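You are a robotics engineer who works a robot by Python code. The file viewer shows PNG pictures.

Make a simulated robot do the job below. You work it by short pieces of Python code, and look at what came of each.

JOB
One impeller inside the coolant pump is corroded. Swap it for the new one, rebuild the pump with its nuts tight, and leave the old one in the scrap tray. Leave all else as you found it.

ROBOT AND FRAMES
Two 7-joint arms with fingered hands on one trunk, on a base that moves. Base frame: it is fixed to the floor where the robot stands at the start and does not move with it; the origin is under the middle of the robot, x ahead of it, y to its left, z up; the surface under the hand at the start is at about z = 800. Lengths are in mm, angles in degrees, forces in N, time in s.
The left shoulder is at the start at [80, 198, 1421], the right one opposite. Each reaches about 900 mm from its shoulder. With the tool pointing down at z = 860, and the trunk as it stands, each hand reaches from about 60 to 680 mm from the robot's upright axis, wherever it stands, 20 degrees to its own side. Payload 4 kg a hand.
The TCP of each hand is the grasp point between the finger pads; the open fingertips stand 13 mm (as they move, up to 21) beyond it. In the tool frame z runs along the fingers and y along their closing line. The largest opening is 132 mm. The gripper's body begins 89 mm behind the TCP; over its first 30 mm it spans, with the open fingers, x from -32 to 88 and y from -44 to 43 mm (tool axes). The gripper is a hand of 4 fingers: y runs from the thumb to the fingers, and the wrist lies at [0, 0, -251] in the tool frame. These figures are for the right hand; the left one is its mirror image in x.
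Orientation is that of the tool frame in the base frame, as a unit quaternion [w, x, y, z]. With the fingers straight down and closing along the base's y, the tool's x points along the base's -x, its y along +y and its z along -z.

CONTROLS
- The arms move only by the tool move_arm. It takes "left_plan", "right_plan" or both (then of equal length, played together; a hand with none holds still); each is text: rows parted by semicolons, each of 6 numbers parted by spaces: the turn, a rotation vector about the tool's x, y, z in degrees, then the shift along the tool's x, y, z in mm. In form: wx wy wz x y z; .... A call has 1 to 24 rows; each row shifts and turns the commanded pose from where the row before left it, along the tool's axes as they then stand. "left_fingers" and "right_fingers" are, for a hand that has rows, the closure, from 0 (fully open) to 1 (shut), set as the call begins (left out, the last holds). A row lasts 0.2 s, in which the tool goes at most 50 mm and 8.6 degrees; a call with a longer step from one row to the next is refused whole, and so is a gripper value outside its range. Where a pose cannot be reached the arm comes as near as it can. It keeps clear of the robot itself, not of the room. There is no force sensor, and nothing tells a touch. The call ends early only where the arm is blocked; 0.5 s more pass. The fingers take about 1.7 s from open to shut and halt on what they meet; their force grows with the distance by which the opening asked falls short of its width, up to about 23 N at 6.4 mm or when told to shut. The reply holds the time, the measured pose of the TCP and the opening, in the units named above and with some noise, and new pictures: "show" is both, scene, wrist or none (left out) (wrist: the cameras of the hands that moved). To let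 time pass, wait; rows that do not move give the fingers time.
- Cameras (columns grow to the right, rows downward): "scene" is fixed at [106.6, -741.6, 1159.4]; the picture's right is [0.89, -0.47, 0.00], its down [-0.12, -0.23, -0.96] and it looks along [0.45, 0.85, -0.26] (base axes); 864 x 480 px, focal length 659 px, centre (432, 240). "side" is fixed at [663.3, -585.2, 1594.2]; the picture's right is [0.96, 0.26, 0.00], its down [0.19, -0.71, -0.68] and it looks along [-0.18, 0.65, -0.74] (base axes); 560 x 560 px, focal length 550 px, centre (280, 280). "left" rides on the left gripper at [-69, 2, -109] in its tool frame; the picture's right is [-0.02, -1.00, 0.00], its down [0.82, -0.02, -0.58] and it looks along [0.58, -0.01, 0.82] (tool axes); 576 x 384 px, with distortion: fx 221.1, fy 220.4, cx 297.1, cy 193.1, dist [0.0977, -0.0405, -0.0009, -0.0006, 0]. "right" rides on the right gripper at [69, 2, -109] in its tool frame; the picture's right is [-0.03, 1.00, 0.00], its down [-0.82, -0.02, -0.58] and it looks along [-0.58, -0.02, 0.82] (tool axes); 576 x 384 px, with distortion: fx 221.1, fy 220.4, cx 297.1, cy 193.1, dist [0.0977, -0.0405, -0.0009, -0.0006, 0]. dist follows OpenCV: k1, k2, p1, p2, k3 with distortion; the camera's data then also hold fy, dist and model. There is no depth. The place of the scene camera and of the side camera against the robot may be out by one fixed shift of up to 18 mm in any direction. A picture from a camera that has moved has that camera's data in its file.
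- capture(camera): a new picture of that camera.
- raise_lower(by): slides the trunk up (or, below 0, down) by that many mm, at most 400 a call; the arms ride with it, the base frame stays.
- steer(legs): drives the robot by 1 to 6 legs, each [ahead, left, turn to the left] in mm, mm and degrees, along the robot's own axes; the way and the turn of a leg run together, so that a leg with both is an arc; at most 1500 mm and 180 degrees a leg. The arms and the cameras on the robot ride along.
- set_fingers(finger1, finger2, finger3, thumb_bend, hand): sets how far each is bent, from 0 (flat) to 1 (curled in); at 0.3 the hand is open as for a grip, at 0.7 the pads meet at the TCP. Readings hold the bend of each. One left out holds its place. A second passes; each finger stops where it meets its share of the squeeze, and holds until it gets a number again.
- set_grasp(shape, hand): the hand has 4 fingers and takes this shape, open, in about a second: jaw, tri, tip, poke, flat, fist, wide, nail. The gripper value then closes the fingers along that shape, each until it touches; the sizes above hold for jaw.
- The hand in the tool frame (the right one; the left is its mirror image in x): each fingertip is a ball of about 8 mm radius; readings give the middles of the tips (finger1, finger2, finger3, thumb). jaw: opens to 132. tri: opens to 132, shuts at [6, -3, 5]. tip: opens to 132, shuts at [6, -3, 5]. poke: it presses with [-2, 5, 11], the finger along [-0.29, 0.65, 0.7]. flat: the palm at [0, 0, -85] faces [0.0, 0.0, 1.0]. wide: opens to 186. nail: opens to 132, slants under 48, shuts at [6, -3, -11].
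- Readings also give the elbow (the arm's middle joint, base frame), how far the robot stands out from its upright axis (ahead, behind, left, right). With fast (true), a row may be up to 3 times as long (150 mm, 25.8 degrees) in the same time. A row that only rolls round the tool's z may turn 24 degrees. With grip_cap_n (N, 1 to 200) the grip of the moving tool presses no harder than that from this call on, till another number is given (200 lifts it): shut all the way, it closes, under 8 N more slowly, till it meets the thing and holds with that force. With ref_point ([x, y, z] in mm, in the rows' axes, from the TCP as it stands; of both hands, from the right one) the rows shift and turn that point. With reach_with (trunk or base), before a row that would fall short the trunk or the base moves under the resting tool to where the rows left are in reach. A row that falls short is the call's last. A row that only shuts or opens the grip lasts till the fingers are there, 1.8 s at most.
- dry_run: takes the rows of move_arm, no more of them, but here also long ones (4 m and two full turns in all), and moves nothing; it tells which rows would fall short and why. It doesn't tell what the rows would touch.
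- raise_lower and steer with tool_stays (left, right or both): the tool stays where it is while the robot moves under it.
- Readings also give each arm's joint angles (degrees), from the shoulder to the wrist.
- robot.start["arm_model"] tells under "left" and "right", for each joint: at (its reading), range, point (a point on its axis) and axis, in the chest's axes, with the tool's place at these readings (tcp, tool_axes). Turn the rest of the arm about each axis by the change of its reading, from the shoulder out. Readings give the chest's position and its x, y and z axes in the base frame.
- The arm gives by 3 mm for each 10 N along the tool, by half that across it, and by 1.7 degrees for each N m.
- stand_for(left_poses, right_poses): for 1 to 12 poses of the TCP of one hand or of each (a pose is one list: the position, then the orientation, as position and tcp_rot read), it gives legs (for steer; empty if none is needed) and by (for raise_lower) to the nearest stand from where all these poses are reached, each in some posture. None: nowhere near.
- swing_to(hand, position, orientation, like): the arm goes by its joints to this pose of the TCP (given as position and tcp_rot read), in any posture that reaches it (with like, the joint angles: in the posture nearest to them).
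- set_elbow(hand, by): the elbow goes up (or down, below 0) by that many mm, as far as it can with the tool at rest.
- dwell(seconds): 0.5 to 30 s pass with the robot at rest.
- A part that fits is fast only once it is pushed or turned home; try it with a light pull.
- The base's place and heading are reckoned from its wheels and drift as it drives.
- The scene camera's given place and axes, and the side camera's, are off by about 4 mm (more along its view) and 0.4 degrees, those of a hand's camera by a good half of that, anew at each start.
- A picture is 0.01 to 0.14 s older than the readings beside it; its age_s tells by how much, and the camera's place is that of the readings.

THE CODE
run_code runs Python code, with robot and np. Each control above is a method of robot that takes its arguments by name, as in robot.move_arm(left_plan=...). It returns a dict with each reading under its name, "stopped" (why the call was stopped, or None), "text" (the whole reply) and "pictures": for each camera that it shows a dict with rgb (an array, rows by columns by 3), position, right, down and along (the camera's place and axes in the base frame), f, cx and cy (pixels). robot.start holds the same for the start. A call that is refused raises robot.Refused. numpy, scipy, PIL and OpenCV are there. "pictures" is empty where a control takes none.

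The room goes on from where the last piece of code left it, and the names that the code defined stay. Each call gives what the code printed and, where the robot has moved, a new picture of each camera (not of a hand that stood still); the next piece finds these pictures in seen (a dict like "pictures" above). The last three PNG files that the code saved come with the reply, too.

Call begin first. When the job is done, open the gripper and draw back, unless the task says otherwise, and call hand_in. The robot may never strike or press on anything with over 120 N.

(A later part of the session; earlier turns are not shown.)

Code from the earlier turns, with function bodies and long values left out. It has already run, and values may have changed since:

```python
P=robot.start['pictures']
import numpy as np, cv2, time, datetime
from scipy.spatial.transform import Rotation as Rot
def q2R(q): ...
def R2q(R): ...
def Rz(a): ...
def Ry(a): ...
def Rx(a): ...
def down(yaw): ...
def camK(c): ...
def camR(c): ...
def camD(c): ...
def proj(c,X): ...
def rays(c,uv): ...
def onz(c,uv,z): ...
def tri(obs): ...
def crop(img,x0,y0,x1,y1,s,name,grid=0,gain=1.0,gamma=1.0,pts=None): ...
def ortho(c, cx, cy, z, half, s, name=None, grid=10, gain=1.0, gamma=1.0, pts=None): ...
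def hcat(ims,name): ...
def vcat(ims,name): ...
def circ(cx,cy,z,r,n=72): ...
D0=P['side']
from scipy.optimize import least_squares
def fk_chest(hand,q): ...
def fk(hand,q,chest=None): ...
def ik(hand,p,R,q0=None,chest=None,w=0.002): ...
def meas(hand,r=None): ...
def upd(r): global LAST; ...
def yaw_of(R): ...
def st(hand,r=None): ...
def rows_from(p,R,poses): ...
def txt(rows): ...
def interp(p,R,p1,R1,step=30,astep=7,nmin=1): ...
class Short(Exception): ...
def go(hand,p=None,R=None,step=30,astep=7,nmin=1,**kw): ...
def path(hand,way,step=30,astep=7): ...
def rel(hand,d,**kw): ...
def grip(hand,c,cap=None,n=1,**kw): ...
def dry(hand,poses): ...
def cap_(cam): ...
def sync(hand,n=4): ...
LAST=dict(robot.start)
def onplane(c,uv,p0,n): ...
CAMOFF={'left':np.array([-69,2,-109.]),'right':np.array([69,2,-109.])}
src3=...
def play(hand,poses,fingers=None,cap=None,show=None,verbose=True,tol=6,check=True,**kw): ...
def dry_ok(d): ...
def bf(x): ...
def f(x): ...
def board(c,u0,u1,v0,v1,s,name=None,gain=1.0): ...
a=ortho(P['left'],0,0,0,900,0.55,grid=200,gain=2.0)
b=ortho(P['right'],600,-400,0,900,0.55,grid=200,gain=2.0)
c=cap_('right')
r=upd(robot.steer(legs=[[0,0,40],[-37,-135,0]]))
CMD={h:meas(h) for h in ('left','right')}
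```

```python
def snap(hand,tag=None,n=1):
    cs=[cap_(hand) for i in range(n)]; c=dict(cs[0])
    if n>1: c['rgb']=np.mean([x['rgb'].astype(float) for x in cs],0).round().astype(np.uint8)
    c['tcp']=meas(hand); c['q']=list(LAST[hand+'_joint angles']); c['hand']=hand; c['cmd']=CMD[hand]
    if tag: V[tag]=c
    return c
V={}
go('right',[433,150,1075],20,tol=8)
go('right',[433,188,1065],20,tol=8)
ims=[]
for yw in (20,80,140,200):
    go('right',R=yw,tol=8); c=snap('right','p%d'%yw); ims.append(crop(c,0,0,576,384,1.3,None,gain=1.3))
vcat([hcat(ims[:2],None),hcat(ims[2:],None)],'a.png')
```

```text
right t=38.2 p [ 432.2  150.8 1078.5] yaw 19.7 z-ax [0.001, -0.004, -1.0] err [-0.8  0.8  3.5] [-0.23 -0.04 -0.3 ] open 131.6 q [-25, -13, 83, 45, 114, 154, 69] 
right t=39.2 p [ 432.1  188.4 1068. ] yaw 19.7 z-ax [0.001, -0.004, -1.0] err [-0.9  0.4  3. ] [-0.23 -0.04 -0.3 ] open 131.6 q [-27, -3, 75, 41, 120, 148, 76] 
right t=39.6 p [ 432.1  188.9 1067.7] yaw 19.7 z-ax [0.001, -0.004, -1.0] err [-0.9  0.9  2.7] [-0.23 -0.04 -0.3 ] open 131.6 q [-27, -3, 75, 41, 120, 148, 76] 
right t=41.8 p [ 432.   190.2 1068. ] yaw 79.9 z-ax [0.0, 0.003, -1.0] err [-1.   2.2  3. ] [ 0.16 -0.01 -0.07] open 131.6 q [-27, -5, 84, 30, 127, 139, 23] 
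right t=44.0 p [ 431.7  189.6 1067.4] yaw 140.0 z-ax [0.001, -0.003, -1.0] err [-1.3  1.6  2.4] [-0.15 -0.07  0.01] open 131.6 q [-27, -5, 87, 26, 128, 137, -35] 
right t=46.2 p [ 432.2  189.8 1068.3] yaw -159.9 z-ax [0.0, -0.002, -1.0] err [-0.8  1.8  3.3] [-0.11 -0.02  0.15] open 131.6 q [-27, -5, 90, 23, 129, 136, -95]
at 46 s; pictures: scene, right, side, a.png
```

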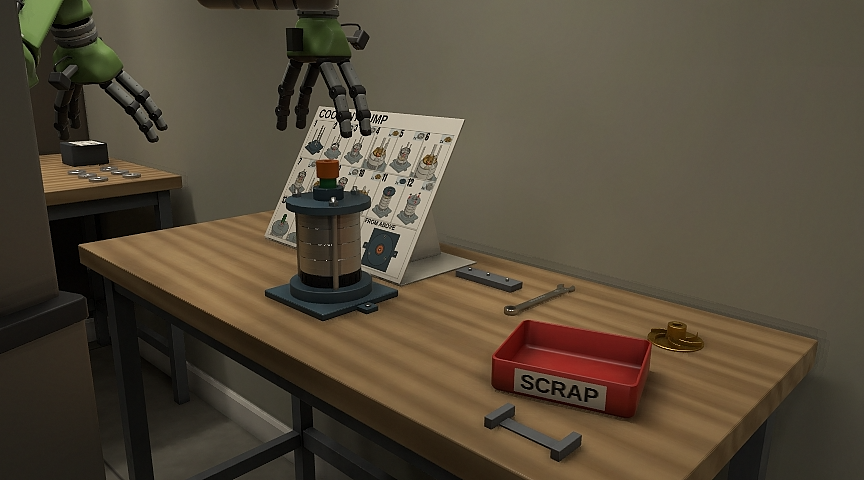

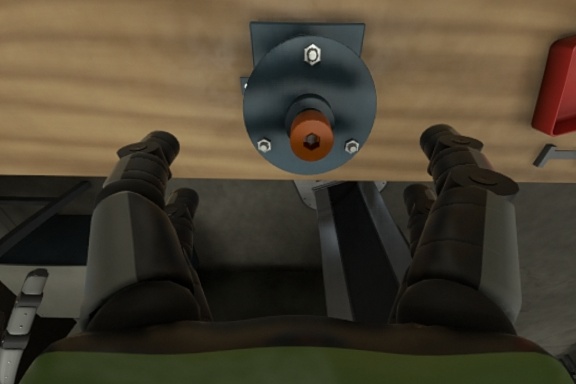

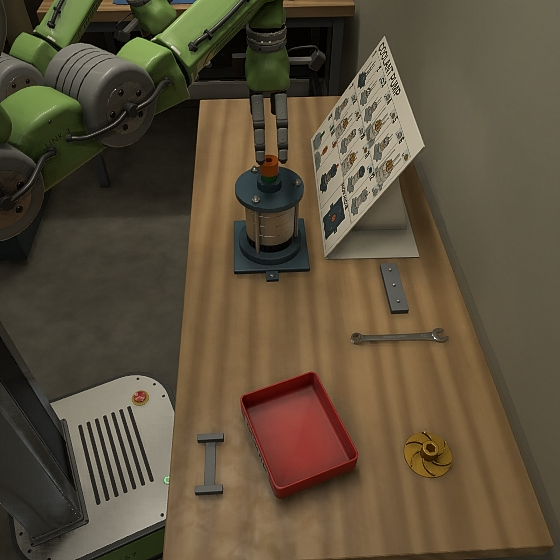

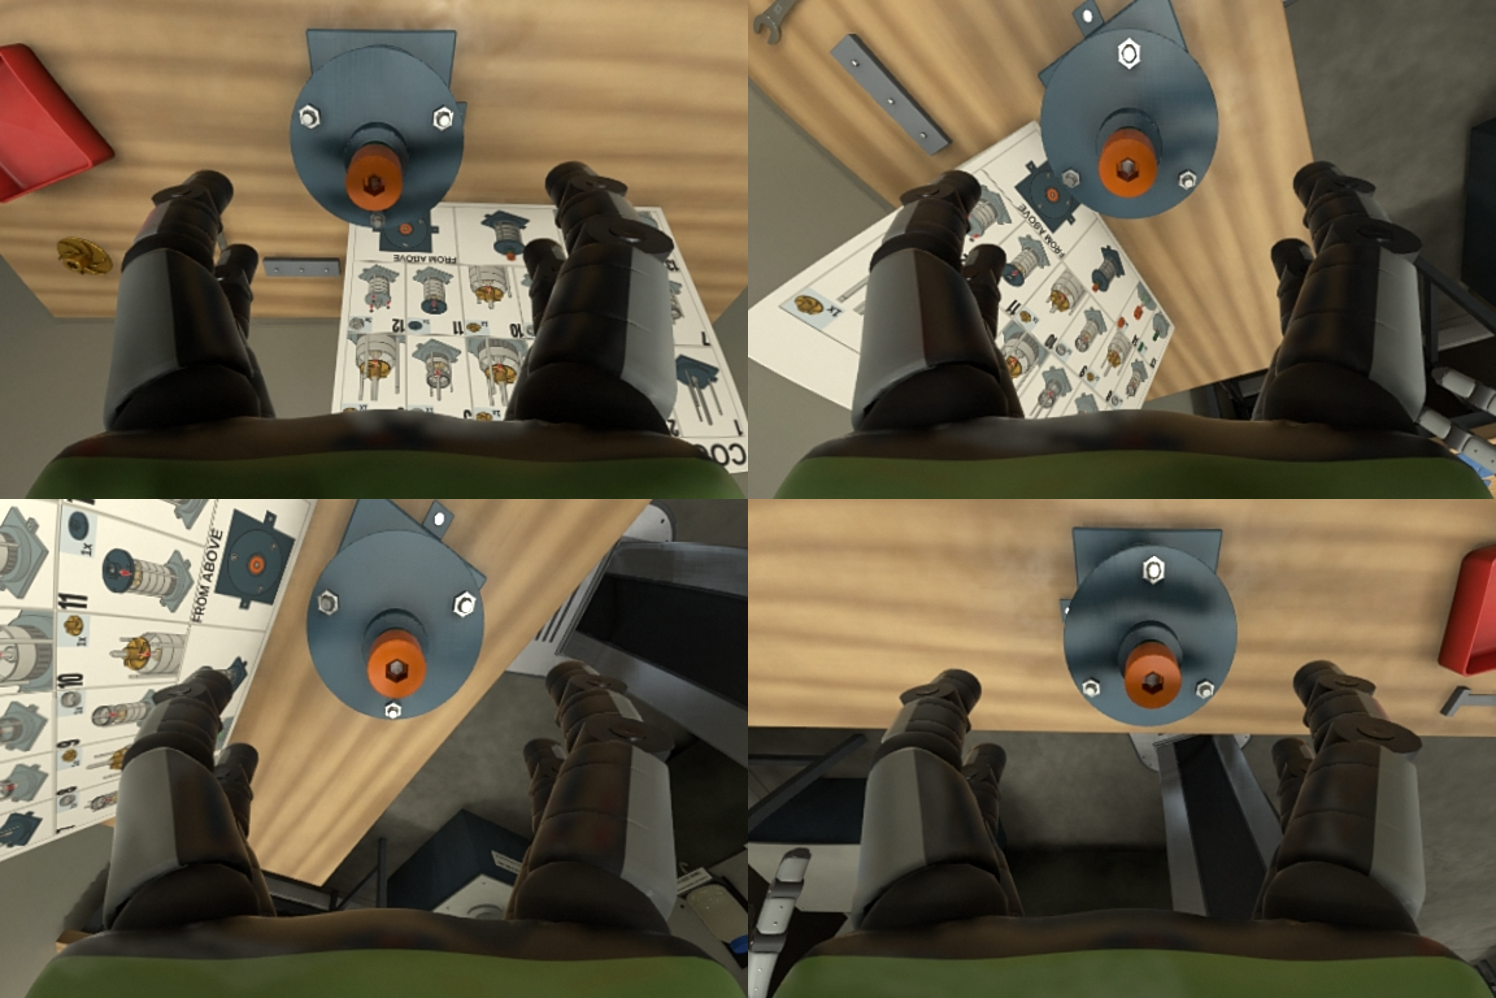

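```python
go('right',R=260,tol=8); snap('right','p260')
go('right',[430,192,1005+30],260,tol=8); snap('right','q260')
for yw in (200,140,80,20,-40):
    go('right',R=yw,tol=8); snap('right','q%d'%yw)
ims=[crop(V[k],190,20,430,240,3,None,gain=1.3,grid=20) for k in ('q260','q200','q140','q80','q20','q-40')]
vcat([hcat(ims[:2],None),hcat(ims[2:4],None)],'a.png'); hcat(ims[4:],'b.png')
```

```text
right t=48.5 p [ 431.6  190.2 1068.6] yaw -99.8 z-ax [0.001, -0.004, -1.0] err [-1.4  2.2  3.6] [-0.25 -0.06  0.18] open 131.6 q [-27, -5, 92, 20, 128, 137, -156] 
right t=49.3 p [ 428.4  194.7 1036.4] yaw -100.0 z-ax [-0.002, -0.007, -1.0] err [-1.6  2.7  1.4] [-0.4   0.12  0.02] open 131.6 q [-28, -5, 86, 24, 132, 132, -151] 
right t=51.6 p [ 429.2  194.2 1036.3] yaw -160.1 z-ax [0.0, -0.002, -1.0] err [-0.8  2.2  1.3] [-0.11 -0.02 -0.08] open 131.6 q [-27, -4, 76, 36, 126, 139, -96] 
right t=53.8 p [ 429.6  193.5 1037.8] yaw 139.8 z-ax [0.001, -0.003, -1.0] err [-0.4  1.5  2.8] [-0.15 -0.07 -0.24] open 131.6 q [-27, -1, 66, 47, 119, 148, -44] 
right t=56.2 p [ 429.8  194.7 1038.8] yaw 80.0 z-ax [-0.0, -0.003, -1.0] err [-0.2  2.7  3.8] [-0.16  0.01  0.02] open 131.6 q [-27, 1, 59, 54, 116, 152, 14] 
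right t=58.4 p [ 429.5  194.3 1038.5] yaw 20.0 z-ax [0.001, -0.008, -1.0] err [-0.5  2.3  3.5] [-0.45 -0.08  0.04] open 131.6 q [-27, 2, 57, 55, 117, 151, 75] 
right t=60.7 p [ 428.7  195.6 1038. ] yaw -40.5 z-ax [0.0, -0.004, -1.0] err [-1.3  3.6  3. ] [-0.25 -0.03 -0.5 ] open 131.6 q [-28, 4, 51, 60, 116, 152, 134]
at 61 s; pictures: scene, right, side, a.png, b.png
```

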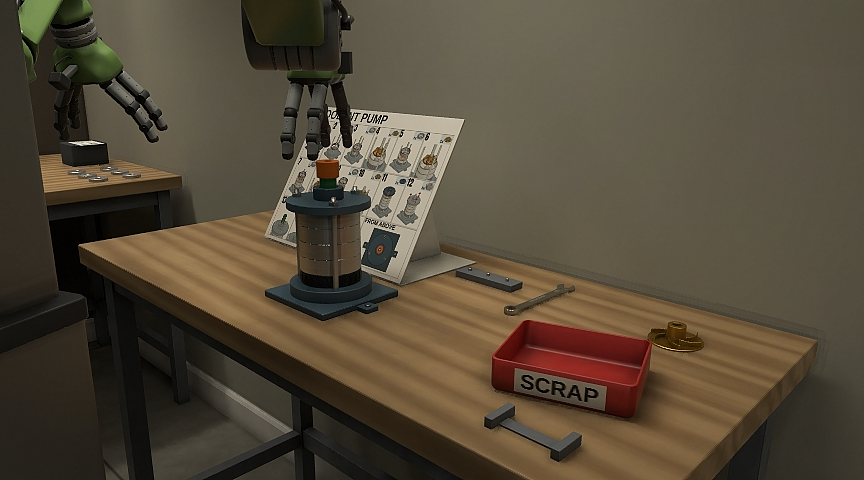

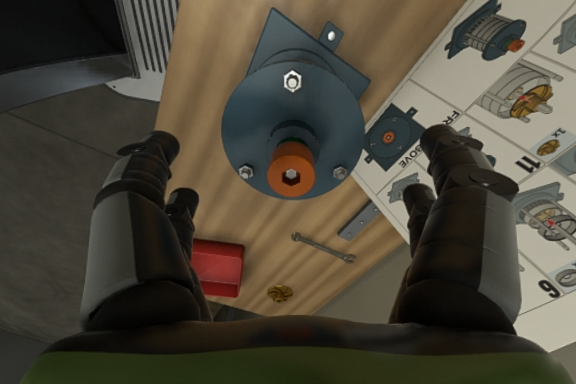

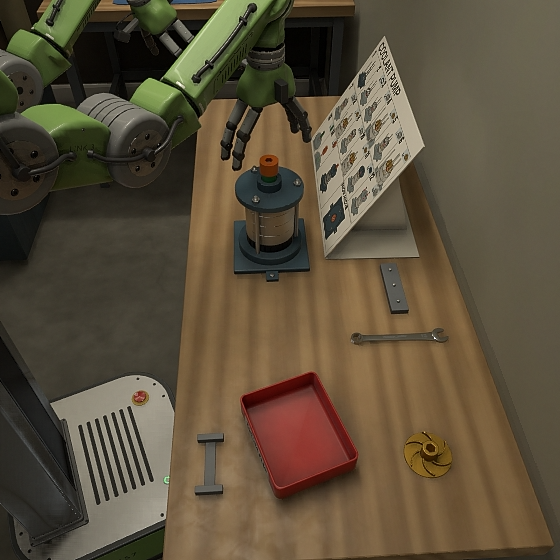

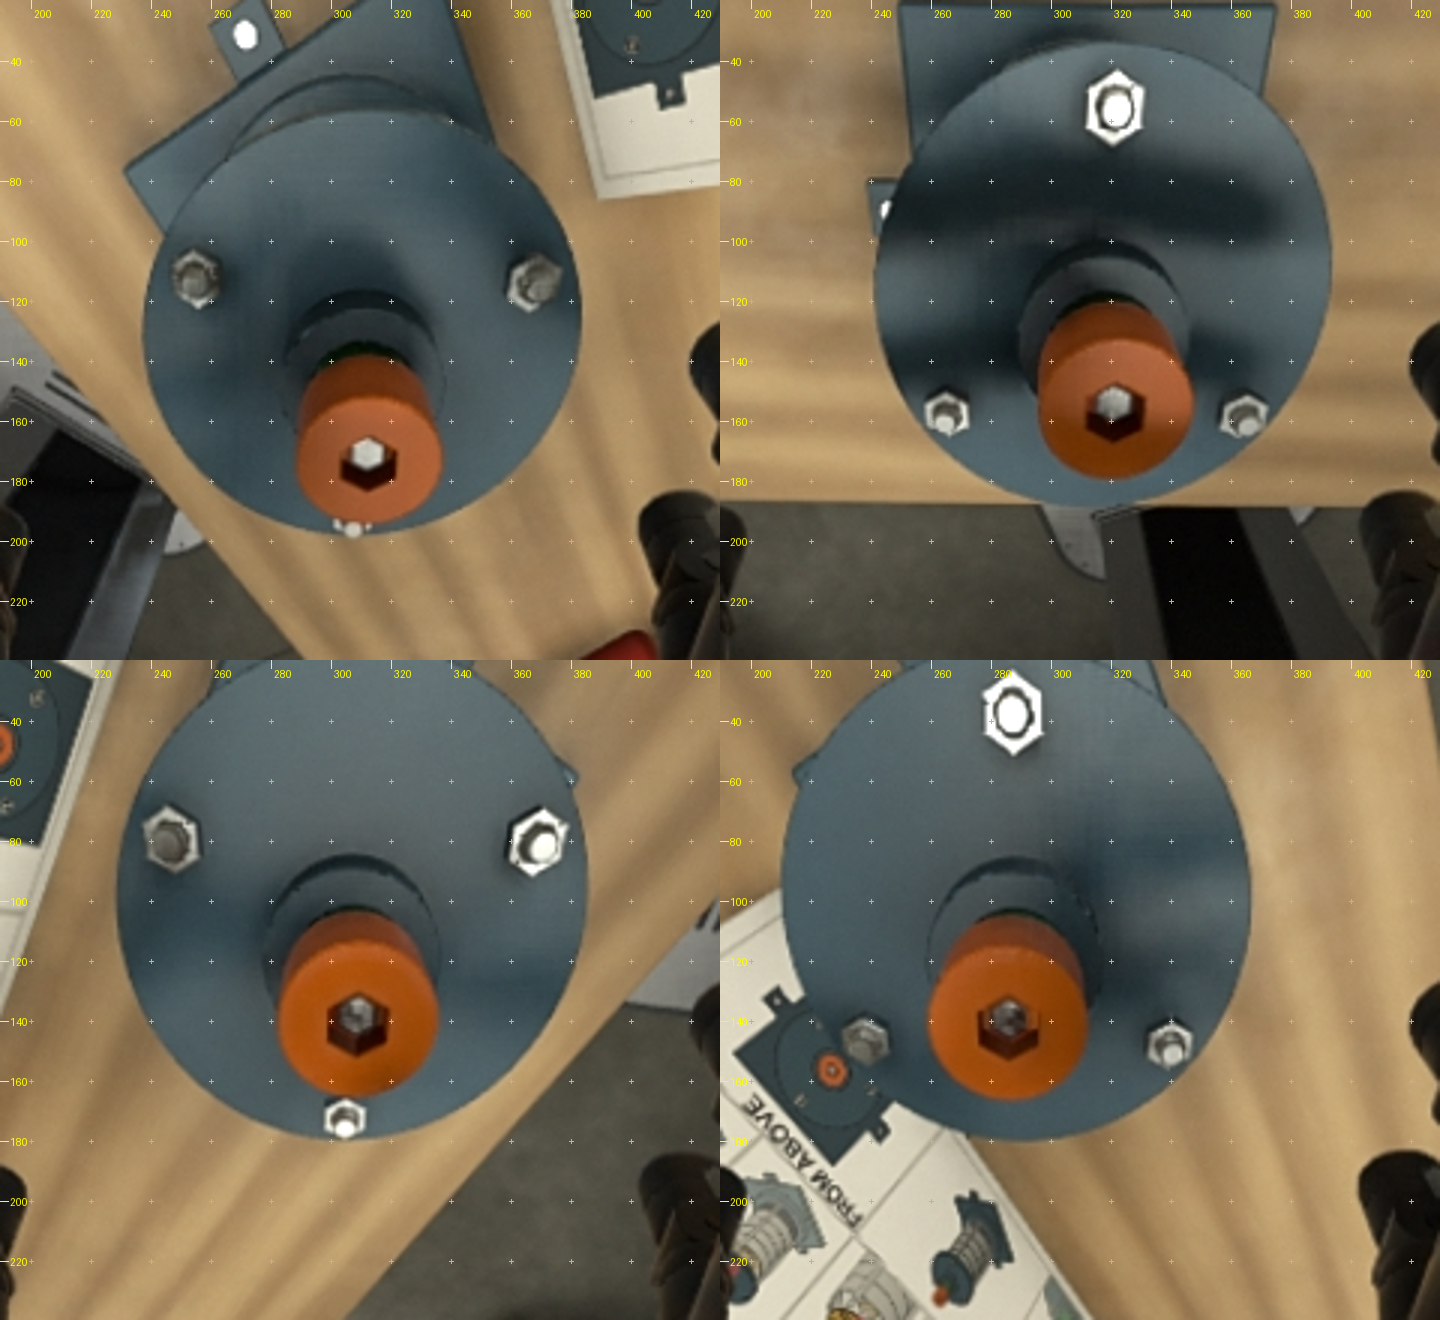

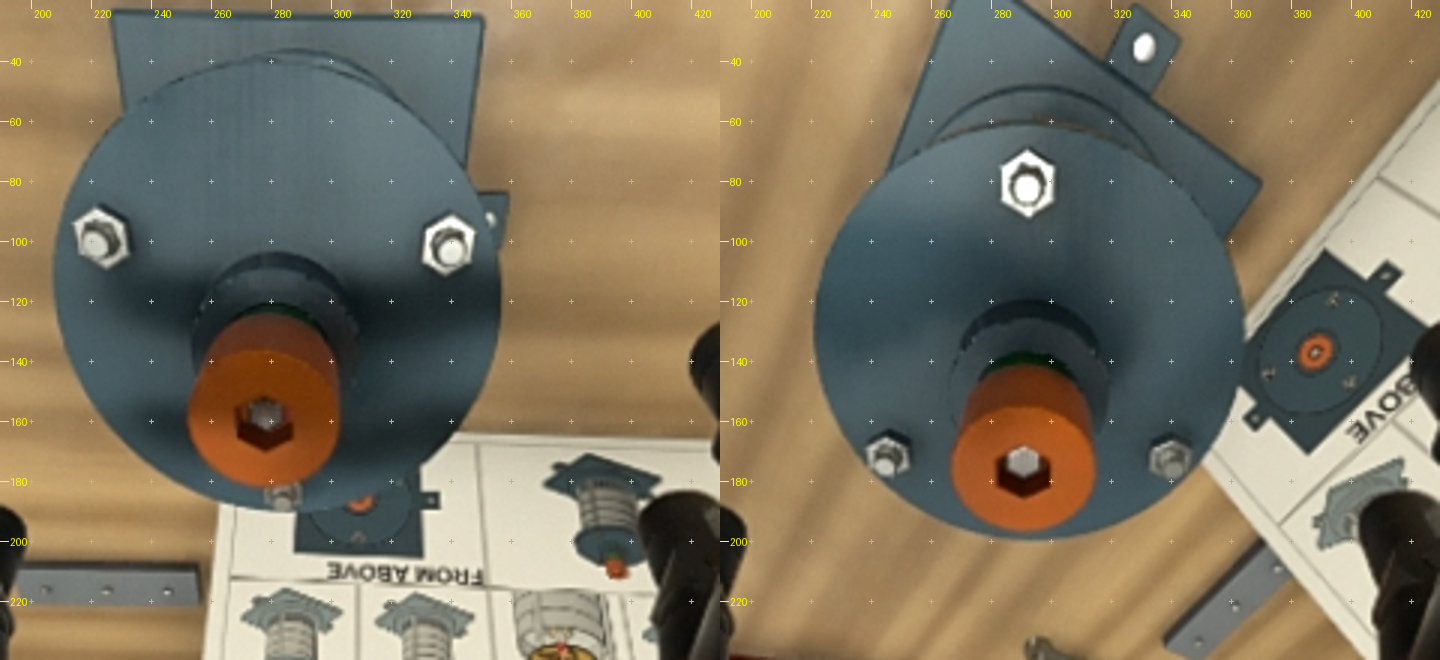

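```python
for k,c in V.items():
    p,R=c['tcp']; print(k,R.T@(c['position']-p), np.degrees(Rot.from_matrix(camR(c)@R@(camR(V['p20'])@V['p20']['tcp'][1]).T).as_rotvec()))
print(tri([(V['q260'],(312,173)),(V['q200'],(321,156)),(V['q140'],(309,141)),(V['q80'],(286,142)),(V['q20'],(277.5,160)),(V['q-40'],(291,176))]))
print(tri([(V['q260'],(255,114)),(V['q200'],(321.5,56)),(V['q140'],(370.5,81.5)),(V['q80'],(340.5,150.5)),(V['q20'],(284,186)),(V['q-40'],(244,173.5))]))
print(tri([(V['q260'],(369,114)),(V['q200'],(266,161)),(V['q140'],(246,81)),(V['q80'],(287,37.5)),(V['q20'],(221.5,100.5)),(V['q-40'],(341,175))]))
```

```text
p20 [  67.62    3.15 -107.57] [0. 0. 0.]
p80 [  67.72    1.05 -108.59] [-0.06  0.04  0.08]
p140 [  69.45    0.59 -108.92] [-0.01 -0.04  0.13]
p200 [  68.37   -0.14 -108.52] [-0.05  0.15 -0.  ]
p260 [  68.29    2.71 -109.38] [-0.09  0.09  0.12]
q260 [  68.15    1.59 -109.19] [-0.13 -0.03  0.1 ]
q200 [  70.03    0.29 -108.02] [-0.05  0.02  0.06]
q140 [  68.46   -0.58 -108.73] [-0.07  0.06  0.02]
q80 [  68.65    3.48 -109.01] [ 0.04  0.13 -0.06]
q20 [  68.57    1.54 -107.12] [-0.04  0.1  -0.05]
q-40 [  67.99    1.01 -108.43] [0.04 0.03 0.16]
(array([ 435.68,  181.53, 1007.39]), [array([-1.47, -0.44]), array([-1.31,  2.44]), array([-1.03, -0.49]), array([-4.  , -1.09]), array([-0.01,  0.84]), array([-0.88, -1.03])])
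(array([ 432.42,  186.19, 1028.19]), [array([50.86, 69.85]), array([ -8.03, 120.22]), array([-63.58,  81.3 ]), array([-53.23,  10.1 ]), array([ -0.42, -11.95]), array([47.05, 10.78])])
(array([ 445.58,  182.79, 1015.03]), [array([-43.83,  60.18]), array([ 58.81, -11.29]), array([50.48, 54.01]), array([-20.13, 112.72]), array([53.05, 78.15]), array([-40.51,  13.29])])
at 61 s; pictures: none, as the robot has not moved
```

```python
src4=r'''
from scipy.ndimage import map_coordinates, gaussian_filter1d
def edges(c,X,T,w=3.0,minG=4.0,fn=None,sign=0):
    uv=proj(c,X); uv2=proj(c,X+T*0.2); t=uv2-uv; t/=np.linalg.norm(t,axis=1)[:,None]+1e-12
    n=np.stack([t[:,1],-t[:,0]],1)
    s=np.arange(-w-1,w+1.01,0.25); img=np.asarray(c['rgb']).astype(float); H,W=img.shape[:2]
    chans=[img[:,:,k] for k in range(3)] if fn is None else [fn(img)]
    G=0
    for ch in chans:
        pr=0
        for o in (-0.7,0,0.7):
            Pp=uv[:,None,:]+n[:,None,:]*s[None,:,None]+t[:,None,:]*o
            pr=pr+map_coordinates(ch,[Pp[...,1],Pp[...,0]],order=1,mode='nearest')/3
        g=gaussian_filter1d(pr,2.0,axis=1,order=1)*4
        G=G+(np.maximum(g*sign,0)**2 if sign else g**2)
    G=np.sqrt(G/len(chans)); G[:,:3]=0; G[:,-3:]=0
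    i=G.argmax(1); ok=(i>3)&(i<len(s)-4); i=np.clip(i,1,len(s)-2); k=np.arange(len(i))
    a,b,cc=G[k,i-1],G[k,i],G[k,i+1]; d=0.5*(a-cc)/np.minimum(a-2*b+cc,-1e-9)
    off=s[i]+np.clip(d,-1,1)*0.25
    ok&=(b>minG)&(uv[:,0]>4)&(uv[:,0]<W-5)&(uv[:,1]>4)&(uv[:,1]<H-5)
    return uv+n*off[:,None],n,ok,b
def circT(cx,cy,z,r,n=72,a0=0,a1=360):
    t=np.radians(np.linspace(a0,a1,n,endpoint=False))
    return np.stack([cx+r*np.cos(t),cy+r*np.sin(t),np.full(n,z)],1),np.stack([-np.sin(t),np.cos(t),0*t],1)
def polyT(Ps,m=6,closed=True,mar=0.2):
    Ps=np.array(Ps,float); X=[];T=[]
    for i in range(len(Ps) if closed else len(Ps)-1):
        a,b=Ps[i],Ps[(i+1)%len(Ps)]
        for f in np.linspace(mar,1-mar,m): X.append(a+(b-a)*f); T.append((b-a)/np.linalg.norm(b-a))
    return np.array(X),np.array(T)
def ngon(cx,cy,z,af,ang,n=6):
    r=af/2/np.cos(np.pi/n); t=np.radians(ang+np.arange(n)*360/n)
    return np.stack([cx+r*np.cos(t),cy+r*np.sin(t),np.full(n,z)],1)
def hidden(cpos,X,cyls):
    h=np.zeros(len(X),bool)
    for (cx,cy,r,z0,z1) in cyls:
        for z in np.linspace(z0,z1,6):
            f=(z-X[:,2])/(cpos[2]-X[:,2]); Q=X+(cpos-X)*f[:,None]
            h|=(f>0.002)&(np.hypot(Q[:,0]-cx,Q[:,1]-cy)<r)
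    return h
def setcam(c,pos,Rc):
    d=dict(c); d['position']=np.array(pos); d['right'],d['down'],d['along']=Rc; return d
def handmask(uv):
    u,v=uv[:,0],uv[:,1]
    return (v>305)|((v>120)&(u>80)&(u<215))|((v>120)&(u>385)&(u<525))
'''
open('edge.py','w').write(src4); exec(src4)
N1o=[(V['q20'],(284,186)),(V['q80'],(238,147)),(V['q140'],(246,81)),(V['q200'],(321.5,56)),(V['q260'],(369,114)),(V['q-40'],(341,175))]
N2o=[(V['q20'],(339.5,103)),(V['q80'],(340.5,150.5)),(V['q140'],(304.5,175)),(V['q200'],(266,161)),(V['q260'],(255,114)),(V['q-40'],(292,82))]
N3o=[(V['q20'],(221.5,100.5)),(V['q80'],(287,37.5)),(V['q140'],(370.5,81.5)),(V['q200'],(365.5,161)),(V['q260'],(307,196)),(V['q-40'],(244,173.5))]
for o in (N1o,N2o,N3o): print(tri(o))
print(tri([(V['q20'],(226.5,23)),(V['q80'],(213.5,57.5+0))])) 
ims=[ortho(V[k],435.7,181.5,800,130,2.8,grid=20,gain=1.3) for k in ('p20','p80','p140','p200')]
vcat([hcat(ims[:2],None),hcat(ims[2:4],None)],'a.png')
```

```text
(array([486.65, 197.87, 959.13]), [array([-0.62,  0.68]), array([-3.64,  0.72]), array([-1.16, -0.71]), array([-1.66,  1.32]), array([-2.42,  0.36]), array([-1.51, -1.55])])
(array([396.33, 216.82, 961.49]), [array([-0.55,  0.68]), array([-3.87, -0.98]), array([-0.26, -0.23]), array([-2.4 ,  0.76]), array([-2.59,  0.5 ]), array([-1.49, -0.32])])
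(array([424.25, 128.9 , 960.79]), [array([-1.09,  0.18]), array([-3.86, -0.77]), array([-0.73, -0.11]), array([-1.38,  1.5 ]), array([-1.41, -1.08]), array([-0.57,  0.17])])
(array([ 387.15,  150.69, 1154.78]), [array([ 1.93e+08, -1.14e+08]), array([-384349.35, -215062.64])])
at 61 s; pictures: a.png
```

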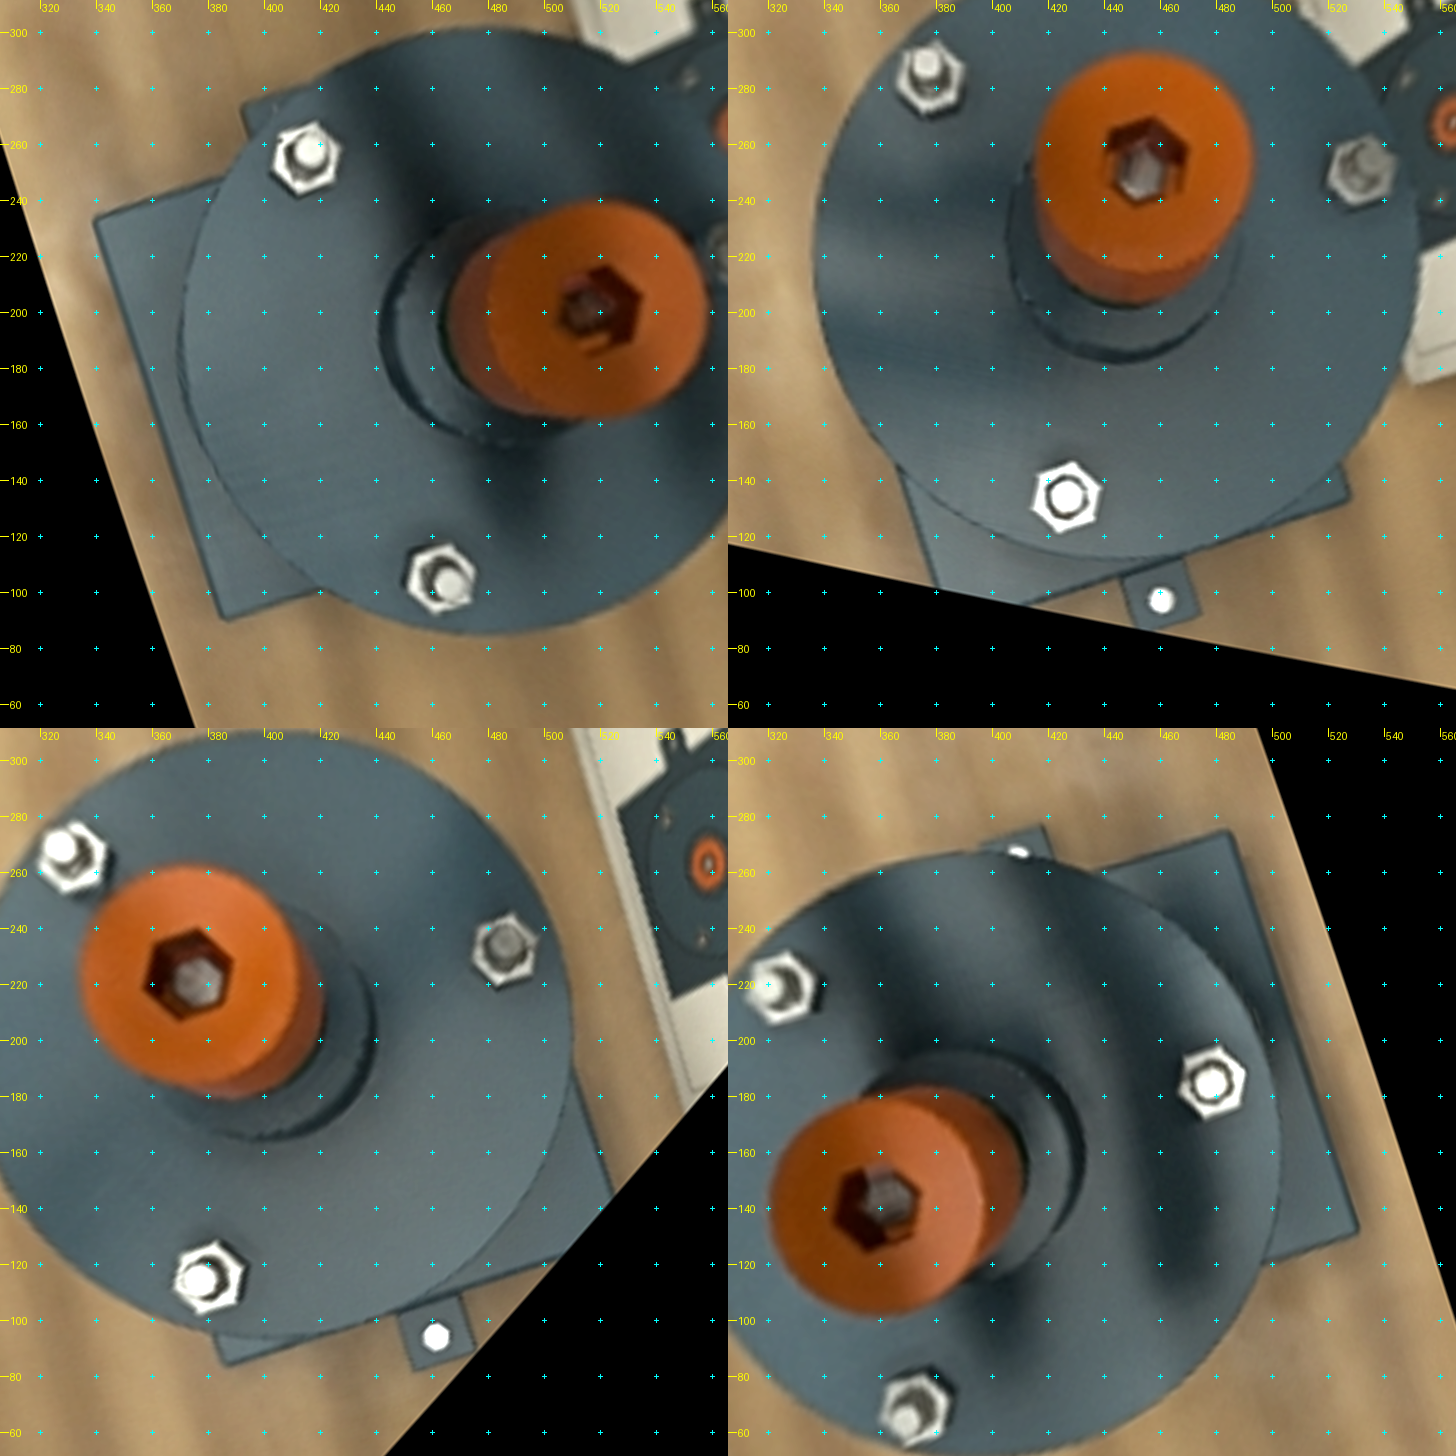

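```python
M0={h:(CAMOFF[h].copy(),None) for h in CAMOFF}
def mountR(hand,keys): return Rot.from_matrix(np.array([V[k]['tcp'][1].T@camR(V[k]).T for k in keys])).mean().as_matrix()
keys=[k for k in V if k[0] in 'pq']
MR=mountR('right',keys); print(np.round(MR,4))
def dcam(c,d):  # shift d[:3] and turn d[3:] in the camera's own axes
    Rc=camR(c); return setcam(c,np.array(c['position'])+Rc.T@d[:3],(Rc.T@Rot.from_rotvec(np.radians(d[3:])).as_matrix()).T)
names=['cx','cy','ang','zc','rc','zo','ro','af','ha','zb','hb','zn','naf','R','a1','a2','a3']
g0=np.array([435.8,181.2,18,948,66,1007.4,17,12.8,18,805,74,955,13,53.5,18,18,18.])
def pump_model(g):
    cx,cy,ang,zc,rc,zo,ro,af,ha,zb,hb,zn,naf,R,a1,a2,a3=g
    parts=[circT(cx,cy,zc,rc,90),circT(cx,cy,zo,ro,40),polyT(ngon(cx,cy,zo,af,ha),3,mar=.3),polyT(ngon(cx,cy,zb,2*hb,ang+45,4),20,mar=.03)]
    for i,a in enumerate((a1,a2,a3)):
        t=np.radians(ang+120*i); parts.append(polyT(ngon(cx+R*np.cos(t),cy+R*np.sin(t),zn,naf,a),2,mar=.35))
    return np.vstack([p[0] for p in parts]),np.vstack([p[1] for p in parts]),np.concatenate([[i]*len(p[0]) for i,p in enumerate(parts)])
dv={k:np.zeros(6) for k in keys}; mnt=np.zeros(6); g=g0.copy()
for it,w in enumerate((5,4,3,2,1.5)):
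    obs={}
    X,T,idx=pump_model(g)
    for k in keys:
        c=dcam(V[k],mnt+dv[k]); e,n,ok,b=edges(c,X,T,w=w if it>1 else w,minG=5)
        cy_=[(g[0],g[1],g[4]+1.5,g[3]-12,g[3]-0.5),(g[0],g[1],g[6]+1.5,g[5]-27,g[5]-0.5),(g[0],g[1],50,830,935)]
        h=hidden(c['position'],X,cy_); h[idx<=2]=hidden(c['position'],X,cy_[1:2])[idx<=2]&(idx[idx<=2]==0)
        ok&=~h&~handmask(e)
        if it<2: ok&=idx<=3
        if it<2: ok&=idx!=2
        obs[k]=(e,n,ok)
    def res(x):
        gg=x[:17]; m=x[17:23]; X,T,_=pump_model(gg); out=[]
        for j,k in enumerate(keys):
            d=x[23+6*j:29+6*j]; e,n,ok=obs[k]
            r_=((proj(dcam(V[k],m+d),X[ok])-e[ok])*n[ok]).sum(1)/0.3
            out.append(np.sign(r_)*np.sqrt(np.log1p(r_**2))); out.append(d/np.array([.8,.8,.8,.15,.15,.15]))
        out.append(m/np.array([2,2,2,.3,.3,.3])); out.append((gg-g0)/20)
        return np.concatenate(out)
    s=least_squares(res,np.r_[g,mnt,np.concatenate([dv[k] for k in keys])],max_nfev=15)
    g=s.x[:17]; mnt=s.x[17:23]; dv={k:s.x[23+6*j:29+6*j] for j,k in enumerate(keys)}
    print(it,round(s.cost),len(s.fun),dict(zip(names,np.round(g,2).tolist())),mnt)
for k in keys: print(k,dv[k])
X,T,idx=pump_model(g)
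ims=[crop(V[k],190,20,430,240,3,None,gain=1.3,pts=proj(dcam(V[k],mnt+dv[k]),X)) for k in ('q260','q200','q140','p80')]
vcat([hcat(ims[:2],None),hcat(ims[2:4],None)],'a.png')
```

```text
[[-0.03 -0.82 -0.58]
 [ 1.   -0.02 -0.01]
 [-0.   -0.58  0.82]]
0 685 1710 {'cx': 435.63, 'cy': 181.11, 'ang': 17.87, 'zc': 954.63, 'rc': 64.26, 'zo': 1010.57, 'ro': 17.16, 'af': 12.8, 'ha': 18.0, 'zb': 811.73, 'hb': 74.12, 'zn': 955.0, 'naf': 13.0, 'R': 53.5, 'a1': 18.0, 'a2': 18.0, 'a3': 18.0} [-0.15 -1.1  -0.65 -0.65 -0.29 -0.16]
1 674 1734 {'cx': 435.58, 'cy': 181.09, 'ang': 17.93, 'zc': 954.02, 'rc': 64.43, 'zo': 1010.33, 'ro': 17.22, 'af': 12.8, 'ha': 18.0, 'zb': 809.98, 'hb': 74.49, 'zn': 955.0, 'naf': 13.0, 'R': 53.5, 'a1': 18.0, 'a2': 18.0, 'a3': 18.0} [-0.22 -0.94 -0.57 -0.56 -0.26 -0.18]
2 812 2275 {'cx': 435.61, 'cy': 181.18, 'ang': 17.9, 'zc': 953.73, 'rc': 64.47, 'zo': 1010.28, 'ro': 17.21, 'af': 13.03, 'ha': 17.83, 'zb': 808.93, 'hb': 74.7, 'zn': 959.37, 'naf': 12.68, 'R': 52.63, 'a1': 18.23, 'a2': 18.38, 'a3': 18.42} [-0.21 -0.8  -0.43 -0.49 -0.27 -0.19]
3 662 2280 {'cx': 435.59, 'cy': 181.18, 'ang': 17.89, 'zc': 953.89, 'rc': 64.41, 'zo': 1010.37, 'ro': 17.2, 'af': 13.03, 'ha': 18.09, 'zb': 809.21, 'hb': 74.64, 'zn': 959.52, 'naf': 12.68, 'R': 52.61, 'a1': 19.13, 'a2': 18.33, 'a3': 18.18} [-0.2  -0.78 -0.42 -0.5  -0.27 -0.18]
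4 569 2268 {'cx': 435.61, 'cy': 181.18, 'ang': 17.89, 'zc': 953.98, 'rc': 64.38, 'zo': 1010.37, 'ro': 17.2, 'af': 13.04, 'ha': 18.06, 'zb': 809.36, 'hb': 74.61, 'zn': 959.56, 'naf': 12.69, 'R': 52.6, 'a1': 19.13, 'a2': 18.22, 'a3': 18.01} [-0.2  -0.8  -0.42 -0.5  -0.27 -0.18]
p20 [-0.99  0.17 -0.35  0.   -0.04 -0.1 ]
p80 [ 0.34  0.37 -0.11  0.17 -0.03  0.01]
p140 [-0.36  0.37  0.31  0.09 -0.03  0.09]
p200 [ 0.92 -0.61 -0.2  -0.02  0.08 -0.01]
p260 [-0.39 -0.78  0.32 -0.14 -0.01  0.  ]
q260 [-0.17 -0.73  0.46 -0.2  -0.01  0.07]
q200 [ 0.36  1.65 -0.47 -0.01  0.02  0.04]
q140 [ 0.7   0.29 -0.07  0.1   0.07  0.03]
q80 [-1.45 -0.86  1.05  0.01 -0.05 -0.02]
q20 [ 0.45  0.86 -1.   -0.    0.04 -0.08]
q-40 [ 0.55 -0.84 -0.02 -0.12 -0.11 -0.09]
at 61 s; pictures: a.png
```

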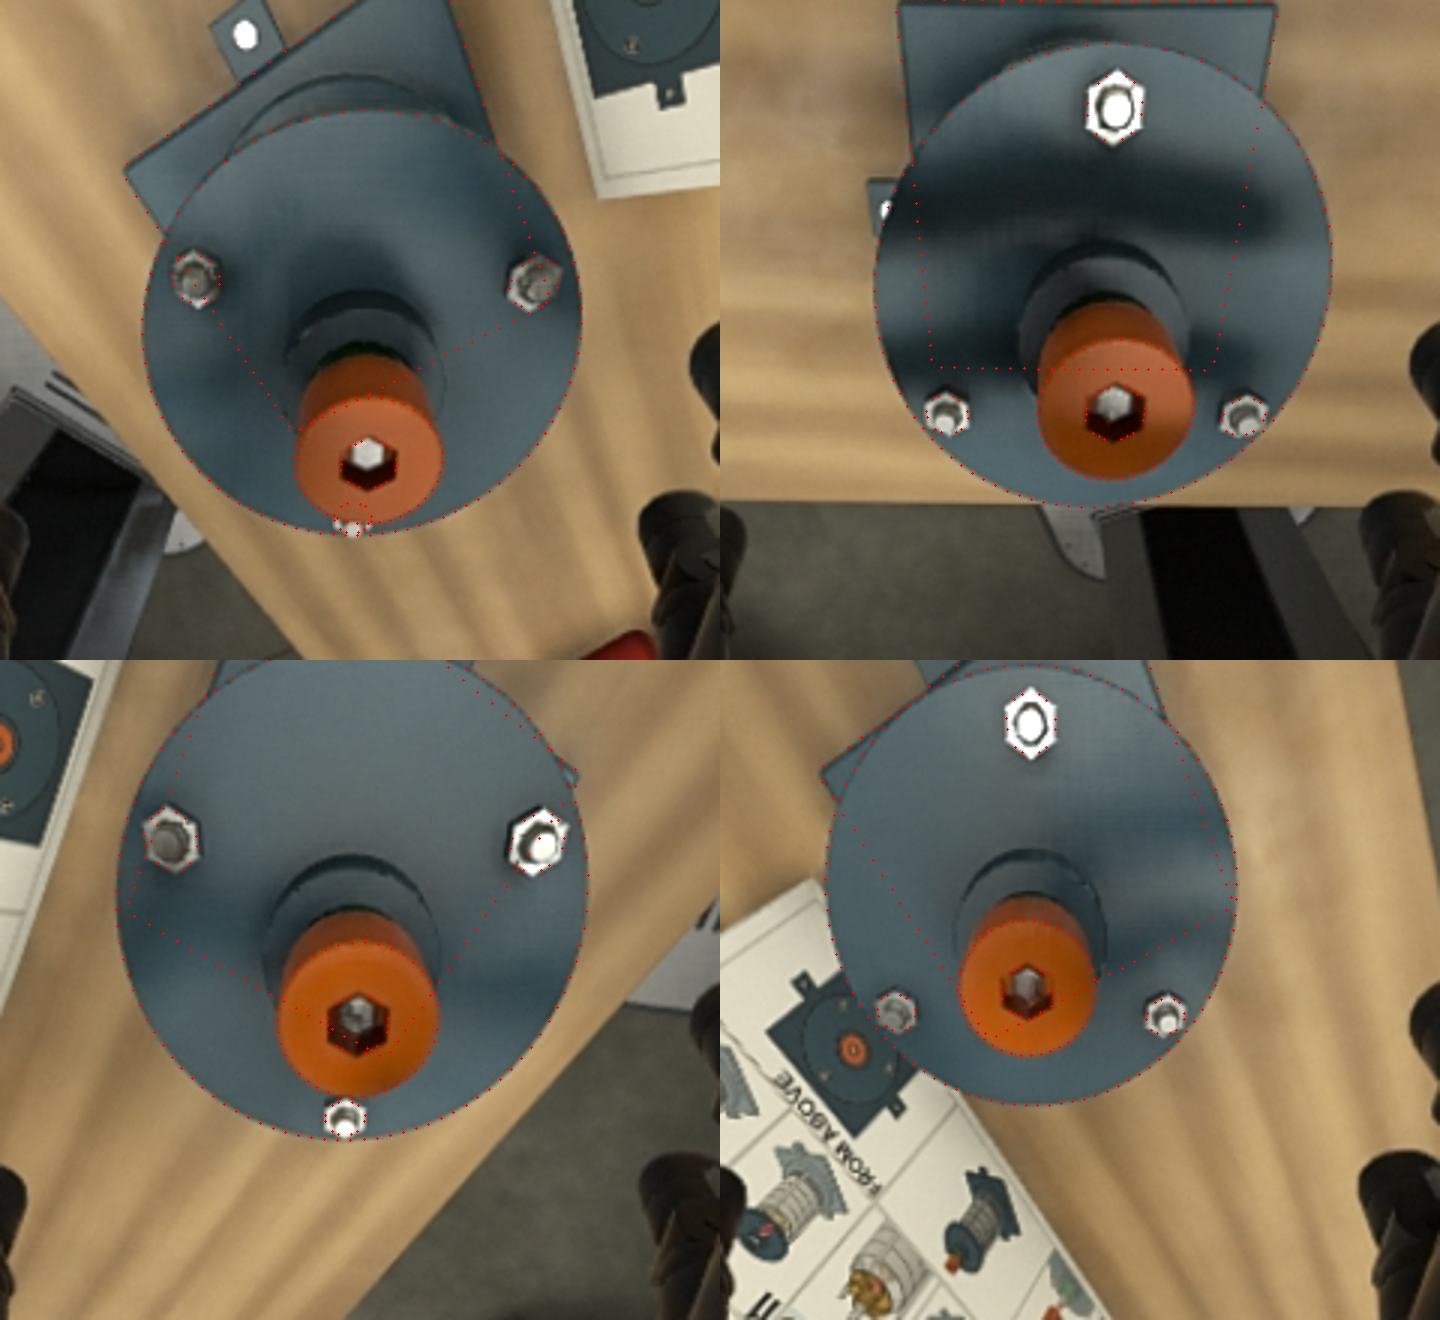

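```python
A=[];B=[];C=[]
for k in keys:
    c=dcam(V[k],mnt+dv[k]); p,R=V[k]['tcp']; pc,Rc=V[k]['cmd']
    a=R.T@(c['position']-p); Rm=R.T@camR(c).T
    A.append(a); B.append(Rm); 
    print(k,'in tcp',a,np.degrees(Rot.from_matrix(Rm@MR.T).as_rotvec()),' given cam - fit',np.array(V[k]['position'])-c['position'])
A=np.array(A); print(A.mean(0),A.std(0))
Rm=Rot.from_matrix(np.array(B)).mean().as_matrix()
for k in keys:
    c=dcam(V[k],mnt+dv[k]); p,R=V[k]['tcp']; pc,Rc=V[k]['cmd']
    Rt=camR(c).T@Rm.T; pt=c['position']-Rt@A.mean(0)
    print(k,'true-read',pt-p,'true-cmd',pt-pc,np.degrees(Rot.from_matrix(Rt@Rc.T).as_rotvec()))
for i in range(4):
    c=cap_('right'); print(c['position'],c['along'],c['age_s'])
for i in range(3):
    upd(robot.dwell(seconds=.5)); c=cap_('right'); print(c['position'],meas('right')[0],LAST['right_joint angles'],LAST['chest position'])
```

```text
p20 in tcp [  68.61    1.99 -107.83] [ 0.36 -0.53 -0.04]  given cam - fit [ 0.54  1.43 -0.27]
p80 in tcp [  68.38    1.21 -108.78] [ 0.35 -0.31  0.  ]  given cam - fit [ 0.27  0.62 -0.19]
p140 in tcp [  69.87    0.04 -108.77] [ 0.28 -0.44 -0.02]  given cam - fit [-0.68 -0.15  0.15]
p200 in tcp [  69.86    0.62 -108.22] [ 0.33 -0.5   0.05]  given cam - fit [-1.66  0.2   0.31]
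p260 in tcp [  69.65    2.15 -108.55] [ 0.42 -0.59 -0.03]  given cam - fit [ 0.32 -1.43  0.84]
q260 in tcp [  69.39    1.25 -108.28] [ 0.27 -0.61 -0.02]  given cam - fit [ 0.13 -1.27  0.92]
q200 in tcp [  69.84    0.45 -109.24] [ 0.28 -0.5   0.01]  given cam - fit [ 0.12  0.21 -1.22]
q140 in tcp [  69.14   -0.06 -108.83] [ 0.25 -0.37  0.02]  given cam - fit [-0.19  0.84 -0.11]
q80 in tcp [  69.69    1.86 -107.54] [ 0.39 -0.55  0.16]  given cam - fit [-1.42  1.31  1.47]
q20 in tcp [  69.34    1.81 -108.31] [ 0.33 -0.5   0.03]  given cam - fit [ 0.81 -0.   -1.19]
q-40 in tcp [  69.58    1.4  -107.84] [ 0.53 -0.68 -0.11]  given cam - fit [ 0.96 -1.32  0.59]
[  69.39    1.16 -108.38] [0.48 0.75 0.49]
p20 true-read [ 0.49  1.08 -0.52] true-cmd [-0.41  1.98  2.18] [-0.23 -0.07 -0.26]
p80 true-read [0.07 0.64 0.16] true-cmd [-0.93  2.84  3.16] [-0.03  0.01 -0.06]
p140 true-read [1.09 0.35 0.3 ] true-cmd [-0.21  1.95  2.7 ] [-0.24 -0.08  0.04]
p200 true-read [ 0.25  0.69 -0.17] true-cmd [-0.55  2.49  3.13] [-0.13 -0.03  0.1 ]
p260 true-read [ 0.9  -0.05  0.26] true-cmd [-0.5   2.15  3.86] [-0.31  0.03  0.22]
q260 true-read [ 0.22 -0.24  0.02] true-cmd [-1.38  2.46  1.42] [-0.51  0.06  0.05]
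q200 true-read [0.24 0.71 0.84] true-cmd [-0.56  2.91  2.14] [-0.17 -0.05 -0.08]
q140 true-read [0.68 0.8  0.28] true-cmd [0.28 2.3  3.08] [-0.31 -0.11 -0.25]
q80 true-read [-0.47 -0.13 -0.78] true-cmd [-0.67  2.57  3.02] [-0.12 -0.03 -0.13]
q20 true-read [-0.18  0.62 -0.08] true-cmd [-0.68  2.92  3.42] [-0.44 -0.07  0.01]
q-40 true-read [ 0.13 -0.08 -0.32] true-cmd [-1.17  3.52  2.68] [-0.51 -0.04 -0.38]
[ 377.6  241.  1146.2] [ 0.43 -0.39 -0.81] 0.047
[ 377.6  241.  1146.2] [ 0.43 -0.39 -0.81] 0.047
[ 377.6  241.  1146.2] [ 0.43 -0.39 -0.81] 0.047
[ 377.6  241.  1146.2] [ 0.43 -0.39 -0.81] 0.047
[ 377.5  240.4 1148.6] [ 429.5  194.6 1040. ] [-27.4, 3.4, 51.5, 59.5, 115.7, 152.7, 133.0] [62.5, -127.5, 1432.7]
[ 377.7  241.4 1147.2] [ 428.1  194.  1040. ] [-27.4, 3.5, 51.6, 59.4, 115.7, 152.8, 133.0] [62.6, -127.3, 1432.7]
[ 377.7  241.4 1147.1] [ 428.1  194.  1039.9] [-27.4, 3.5, 51.6, 59.4, 115.7, 152.8, 133.0] [62.6, -127.3, 1432.7]
at 62 s; pictures: scene, side
```

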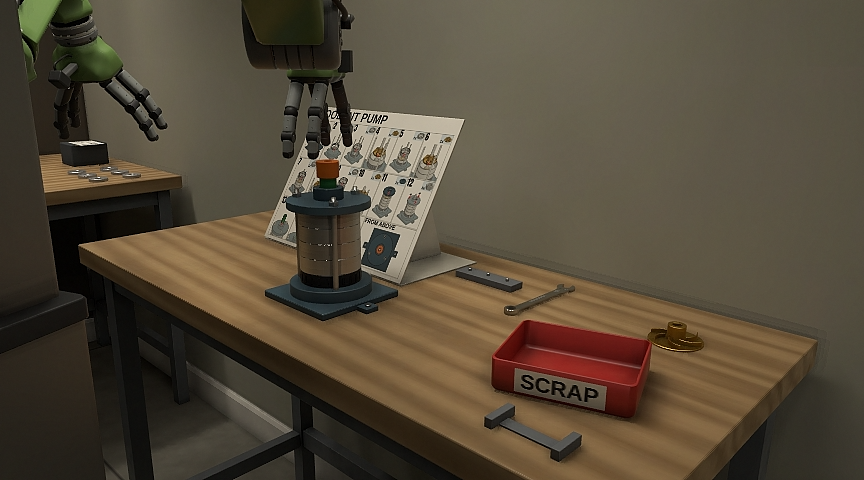

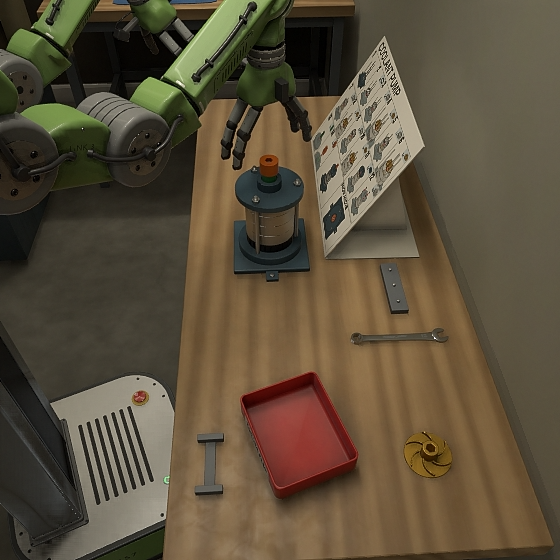

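```python
MOUNT={'right':(A.mean(0),Rm)}
cl=P['left']; pl,Rl=meas('left',robot.start); MOUNT['left']=(CAMOFF['left'].copy(),Rl.T@camR(cl).T)
G=dict(zip(names,g)); PC=np.array([G['cx'],G['cy']]); PANG=17.9
src5=r'''
def cam_at(c,p,R):
    t,Rm=MOUNT[c['hand']]; d=setcam(c,p+R@t,(R@Rm).T); return d
def tcp_of(c):
    t,Rm=MOUNT[c['hand']]; R=camR(c).T@Rm.T; return np.array(c['position'])-R@t,R
def snap(hand,tag=None,wait=0.5):
    if wait: upd(robot.dwell(seconds=wait))
    c=dict(cap_(hand)); c['given']=(c['position'],camR(c))
    c['tcp']=meas(hand); c['q']=list(LAST[hand+'_joint angles']); c['hand']=hand; c['cmd']=CMD[hand]
    c['tips']=np.array(LAST[hand+'_fingertips'])
    c=cam_at(c,*c['tcp'])
    if tag: V[tag]=c
    return c
def resync(hand):
    CMD[hand]=(meas(hand)[0],CMD[hand][1])
def settle(hand,p=None,n=3,tol=0.5,verbose=True):
    # bring the measured TCP to p, and let CMD count from there
    if p is None: p=CMD[hand][0]
    p=np.array(p,float)
    for i in range(n):
        upd(robot.dwell(seconds=0.5)); e=p-meas(hand)[0]
        if np.abs(e).max()<tol: break
        rel(hand,e,verbose=False,tol=10)
        CMD[hand]=(p.copy(),CMD[hand][1])
    CMD[hand]=(p.copy(),CMD[hand][1])
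    if verbose: st(hand)
'''
open('mot2.py','w').write(src3+src5); exec(src5)
for k in keys: V[k]=dcam(V[k],mnt+dv[k])
resync('right')
go('right',[435,181,1060],20)
go('right',[600,20,1060],20)
go('right',[690,15,900],20); snap('right','s1')
go('right',[690,15,860],100); snap('right','s2')
go('right',[690,15,860],-60); snap('right','s3')
ims=[ortho(V[k],715,25,803,110,4.5,grid=20,gain=1.3) for k in ('s1','s2','s3')]
for i,n in zip(ims,'abc'): i.save(n+'.png')
```

```text
right t=65.1 p [ 436.5  182.3 1057. ] yaw 19.7 z-ax [0.002, -0.002, -1.0] err [ 1.5  1.3 -3. ] [-0.09 -0.13 -0.3 ] open 131.6 q [-26, -4, 68, 49, 119, 148, 75] 
right t=67.8 p [ 601.4   20.4 1056.5] yaw 19.7 z-ax [0.004, -0.001, -1.0] err [ 1.4  0.4 -3.5] [-0.07 -0.25 -0.3 ] open 131.6 q [4, -11, 76, 47, 120, 147, 46] 
right t=69.7 p [691.4  13.9 899.1] yaw 19.7 z-ax [0.0, -0.002, -1.0] err [ 1.4 -1.1 -0.9] [-0.11 -0.02 -0.3 ] open 131.6 q [11, 16, 35, 39, 145, 110, 64] 
right t=72.9 p [690.   14.3 858.3] yaw 99.8 z-ax [0.002, -0.004, -1.0] err [ 0.  -0.7 -1.7] [-0.24 -0.1  -0.18] open 131.6 q [10, 18, 33, 30, 150, 98, -11] 
right t=78.4 p [689.7  13.3 857.2] yaw -60.1 z-ax [0.002, -0.001, -1.0] err [-0.3 -1.7 -2.8] [-0.06 -0.1  -0.1 ] open 131.6 q [11, 22, 19, 44, 148, 102, 147]
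at 79 s; pictures: scene, right, side, a.png, b.png, c.png
```

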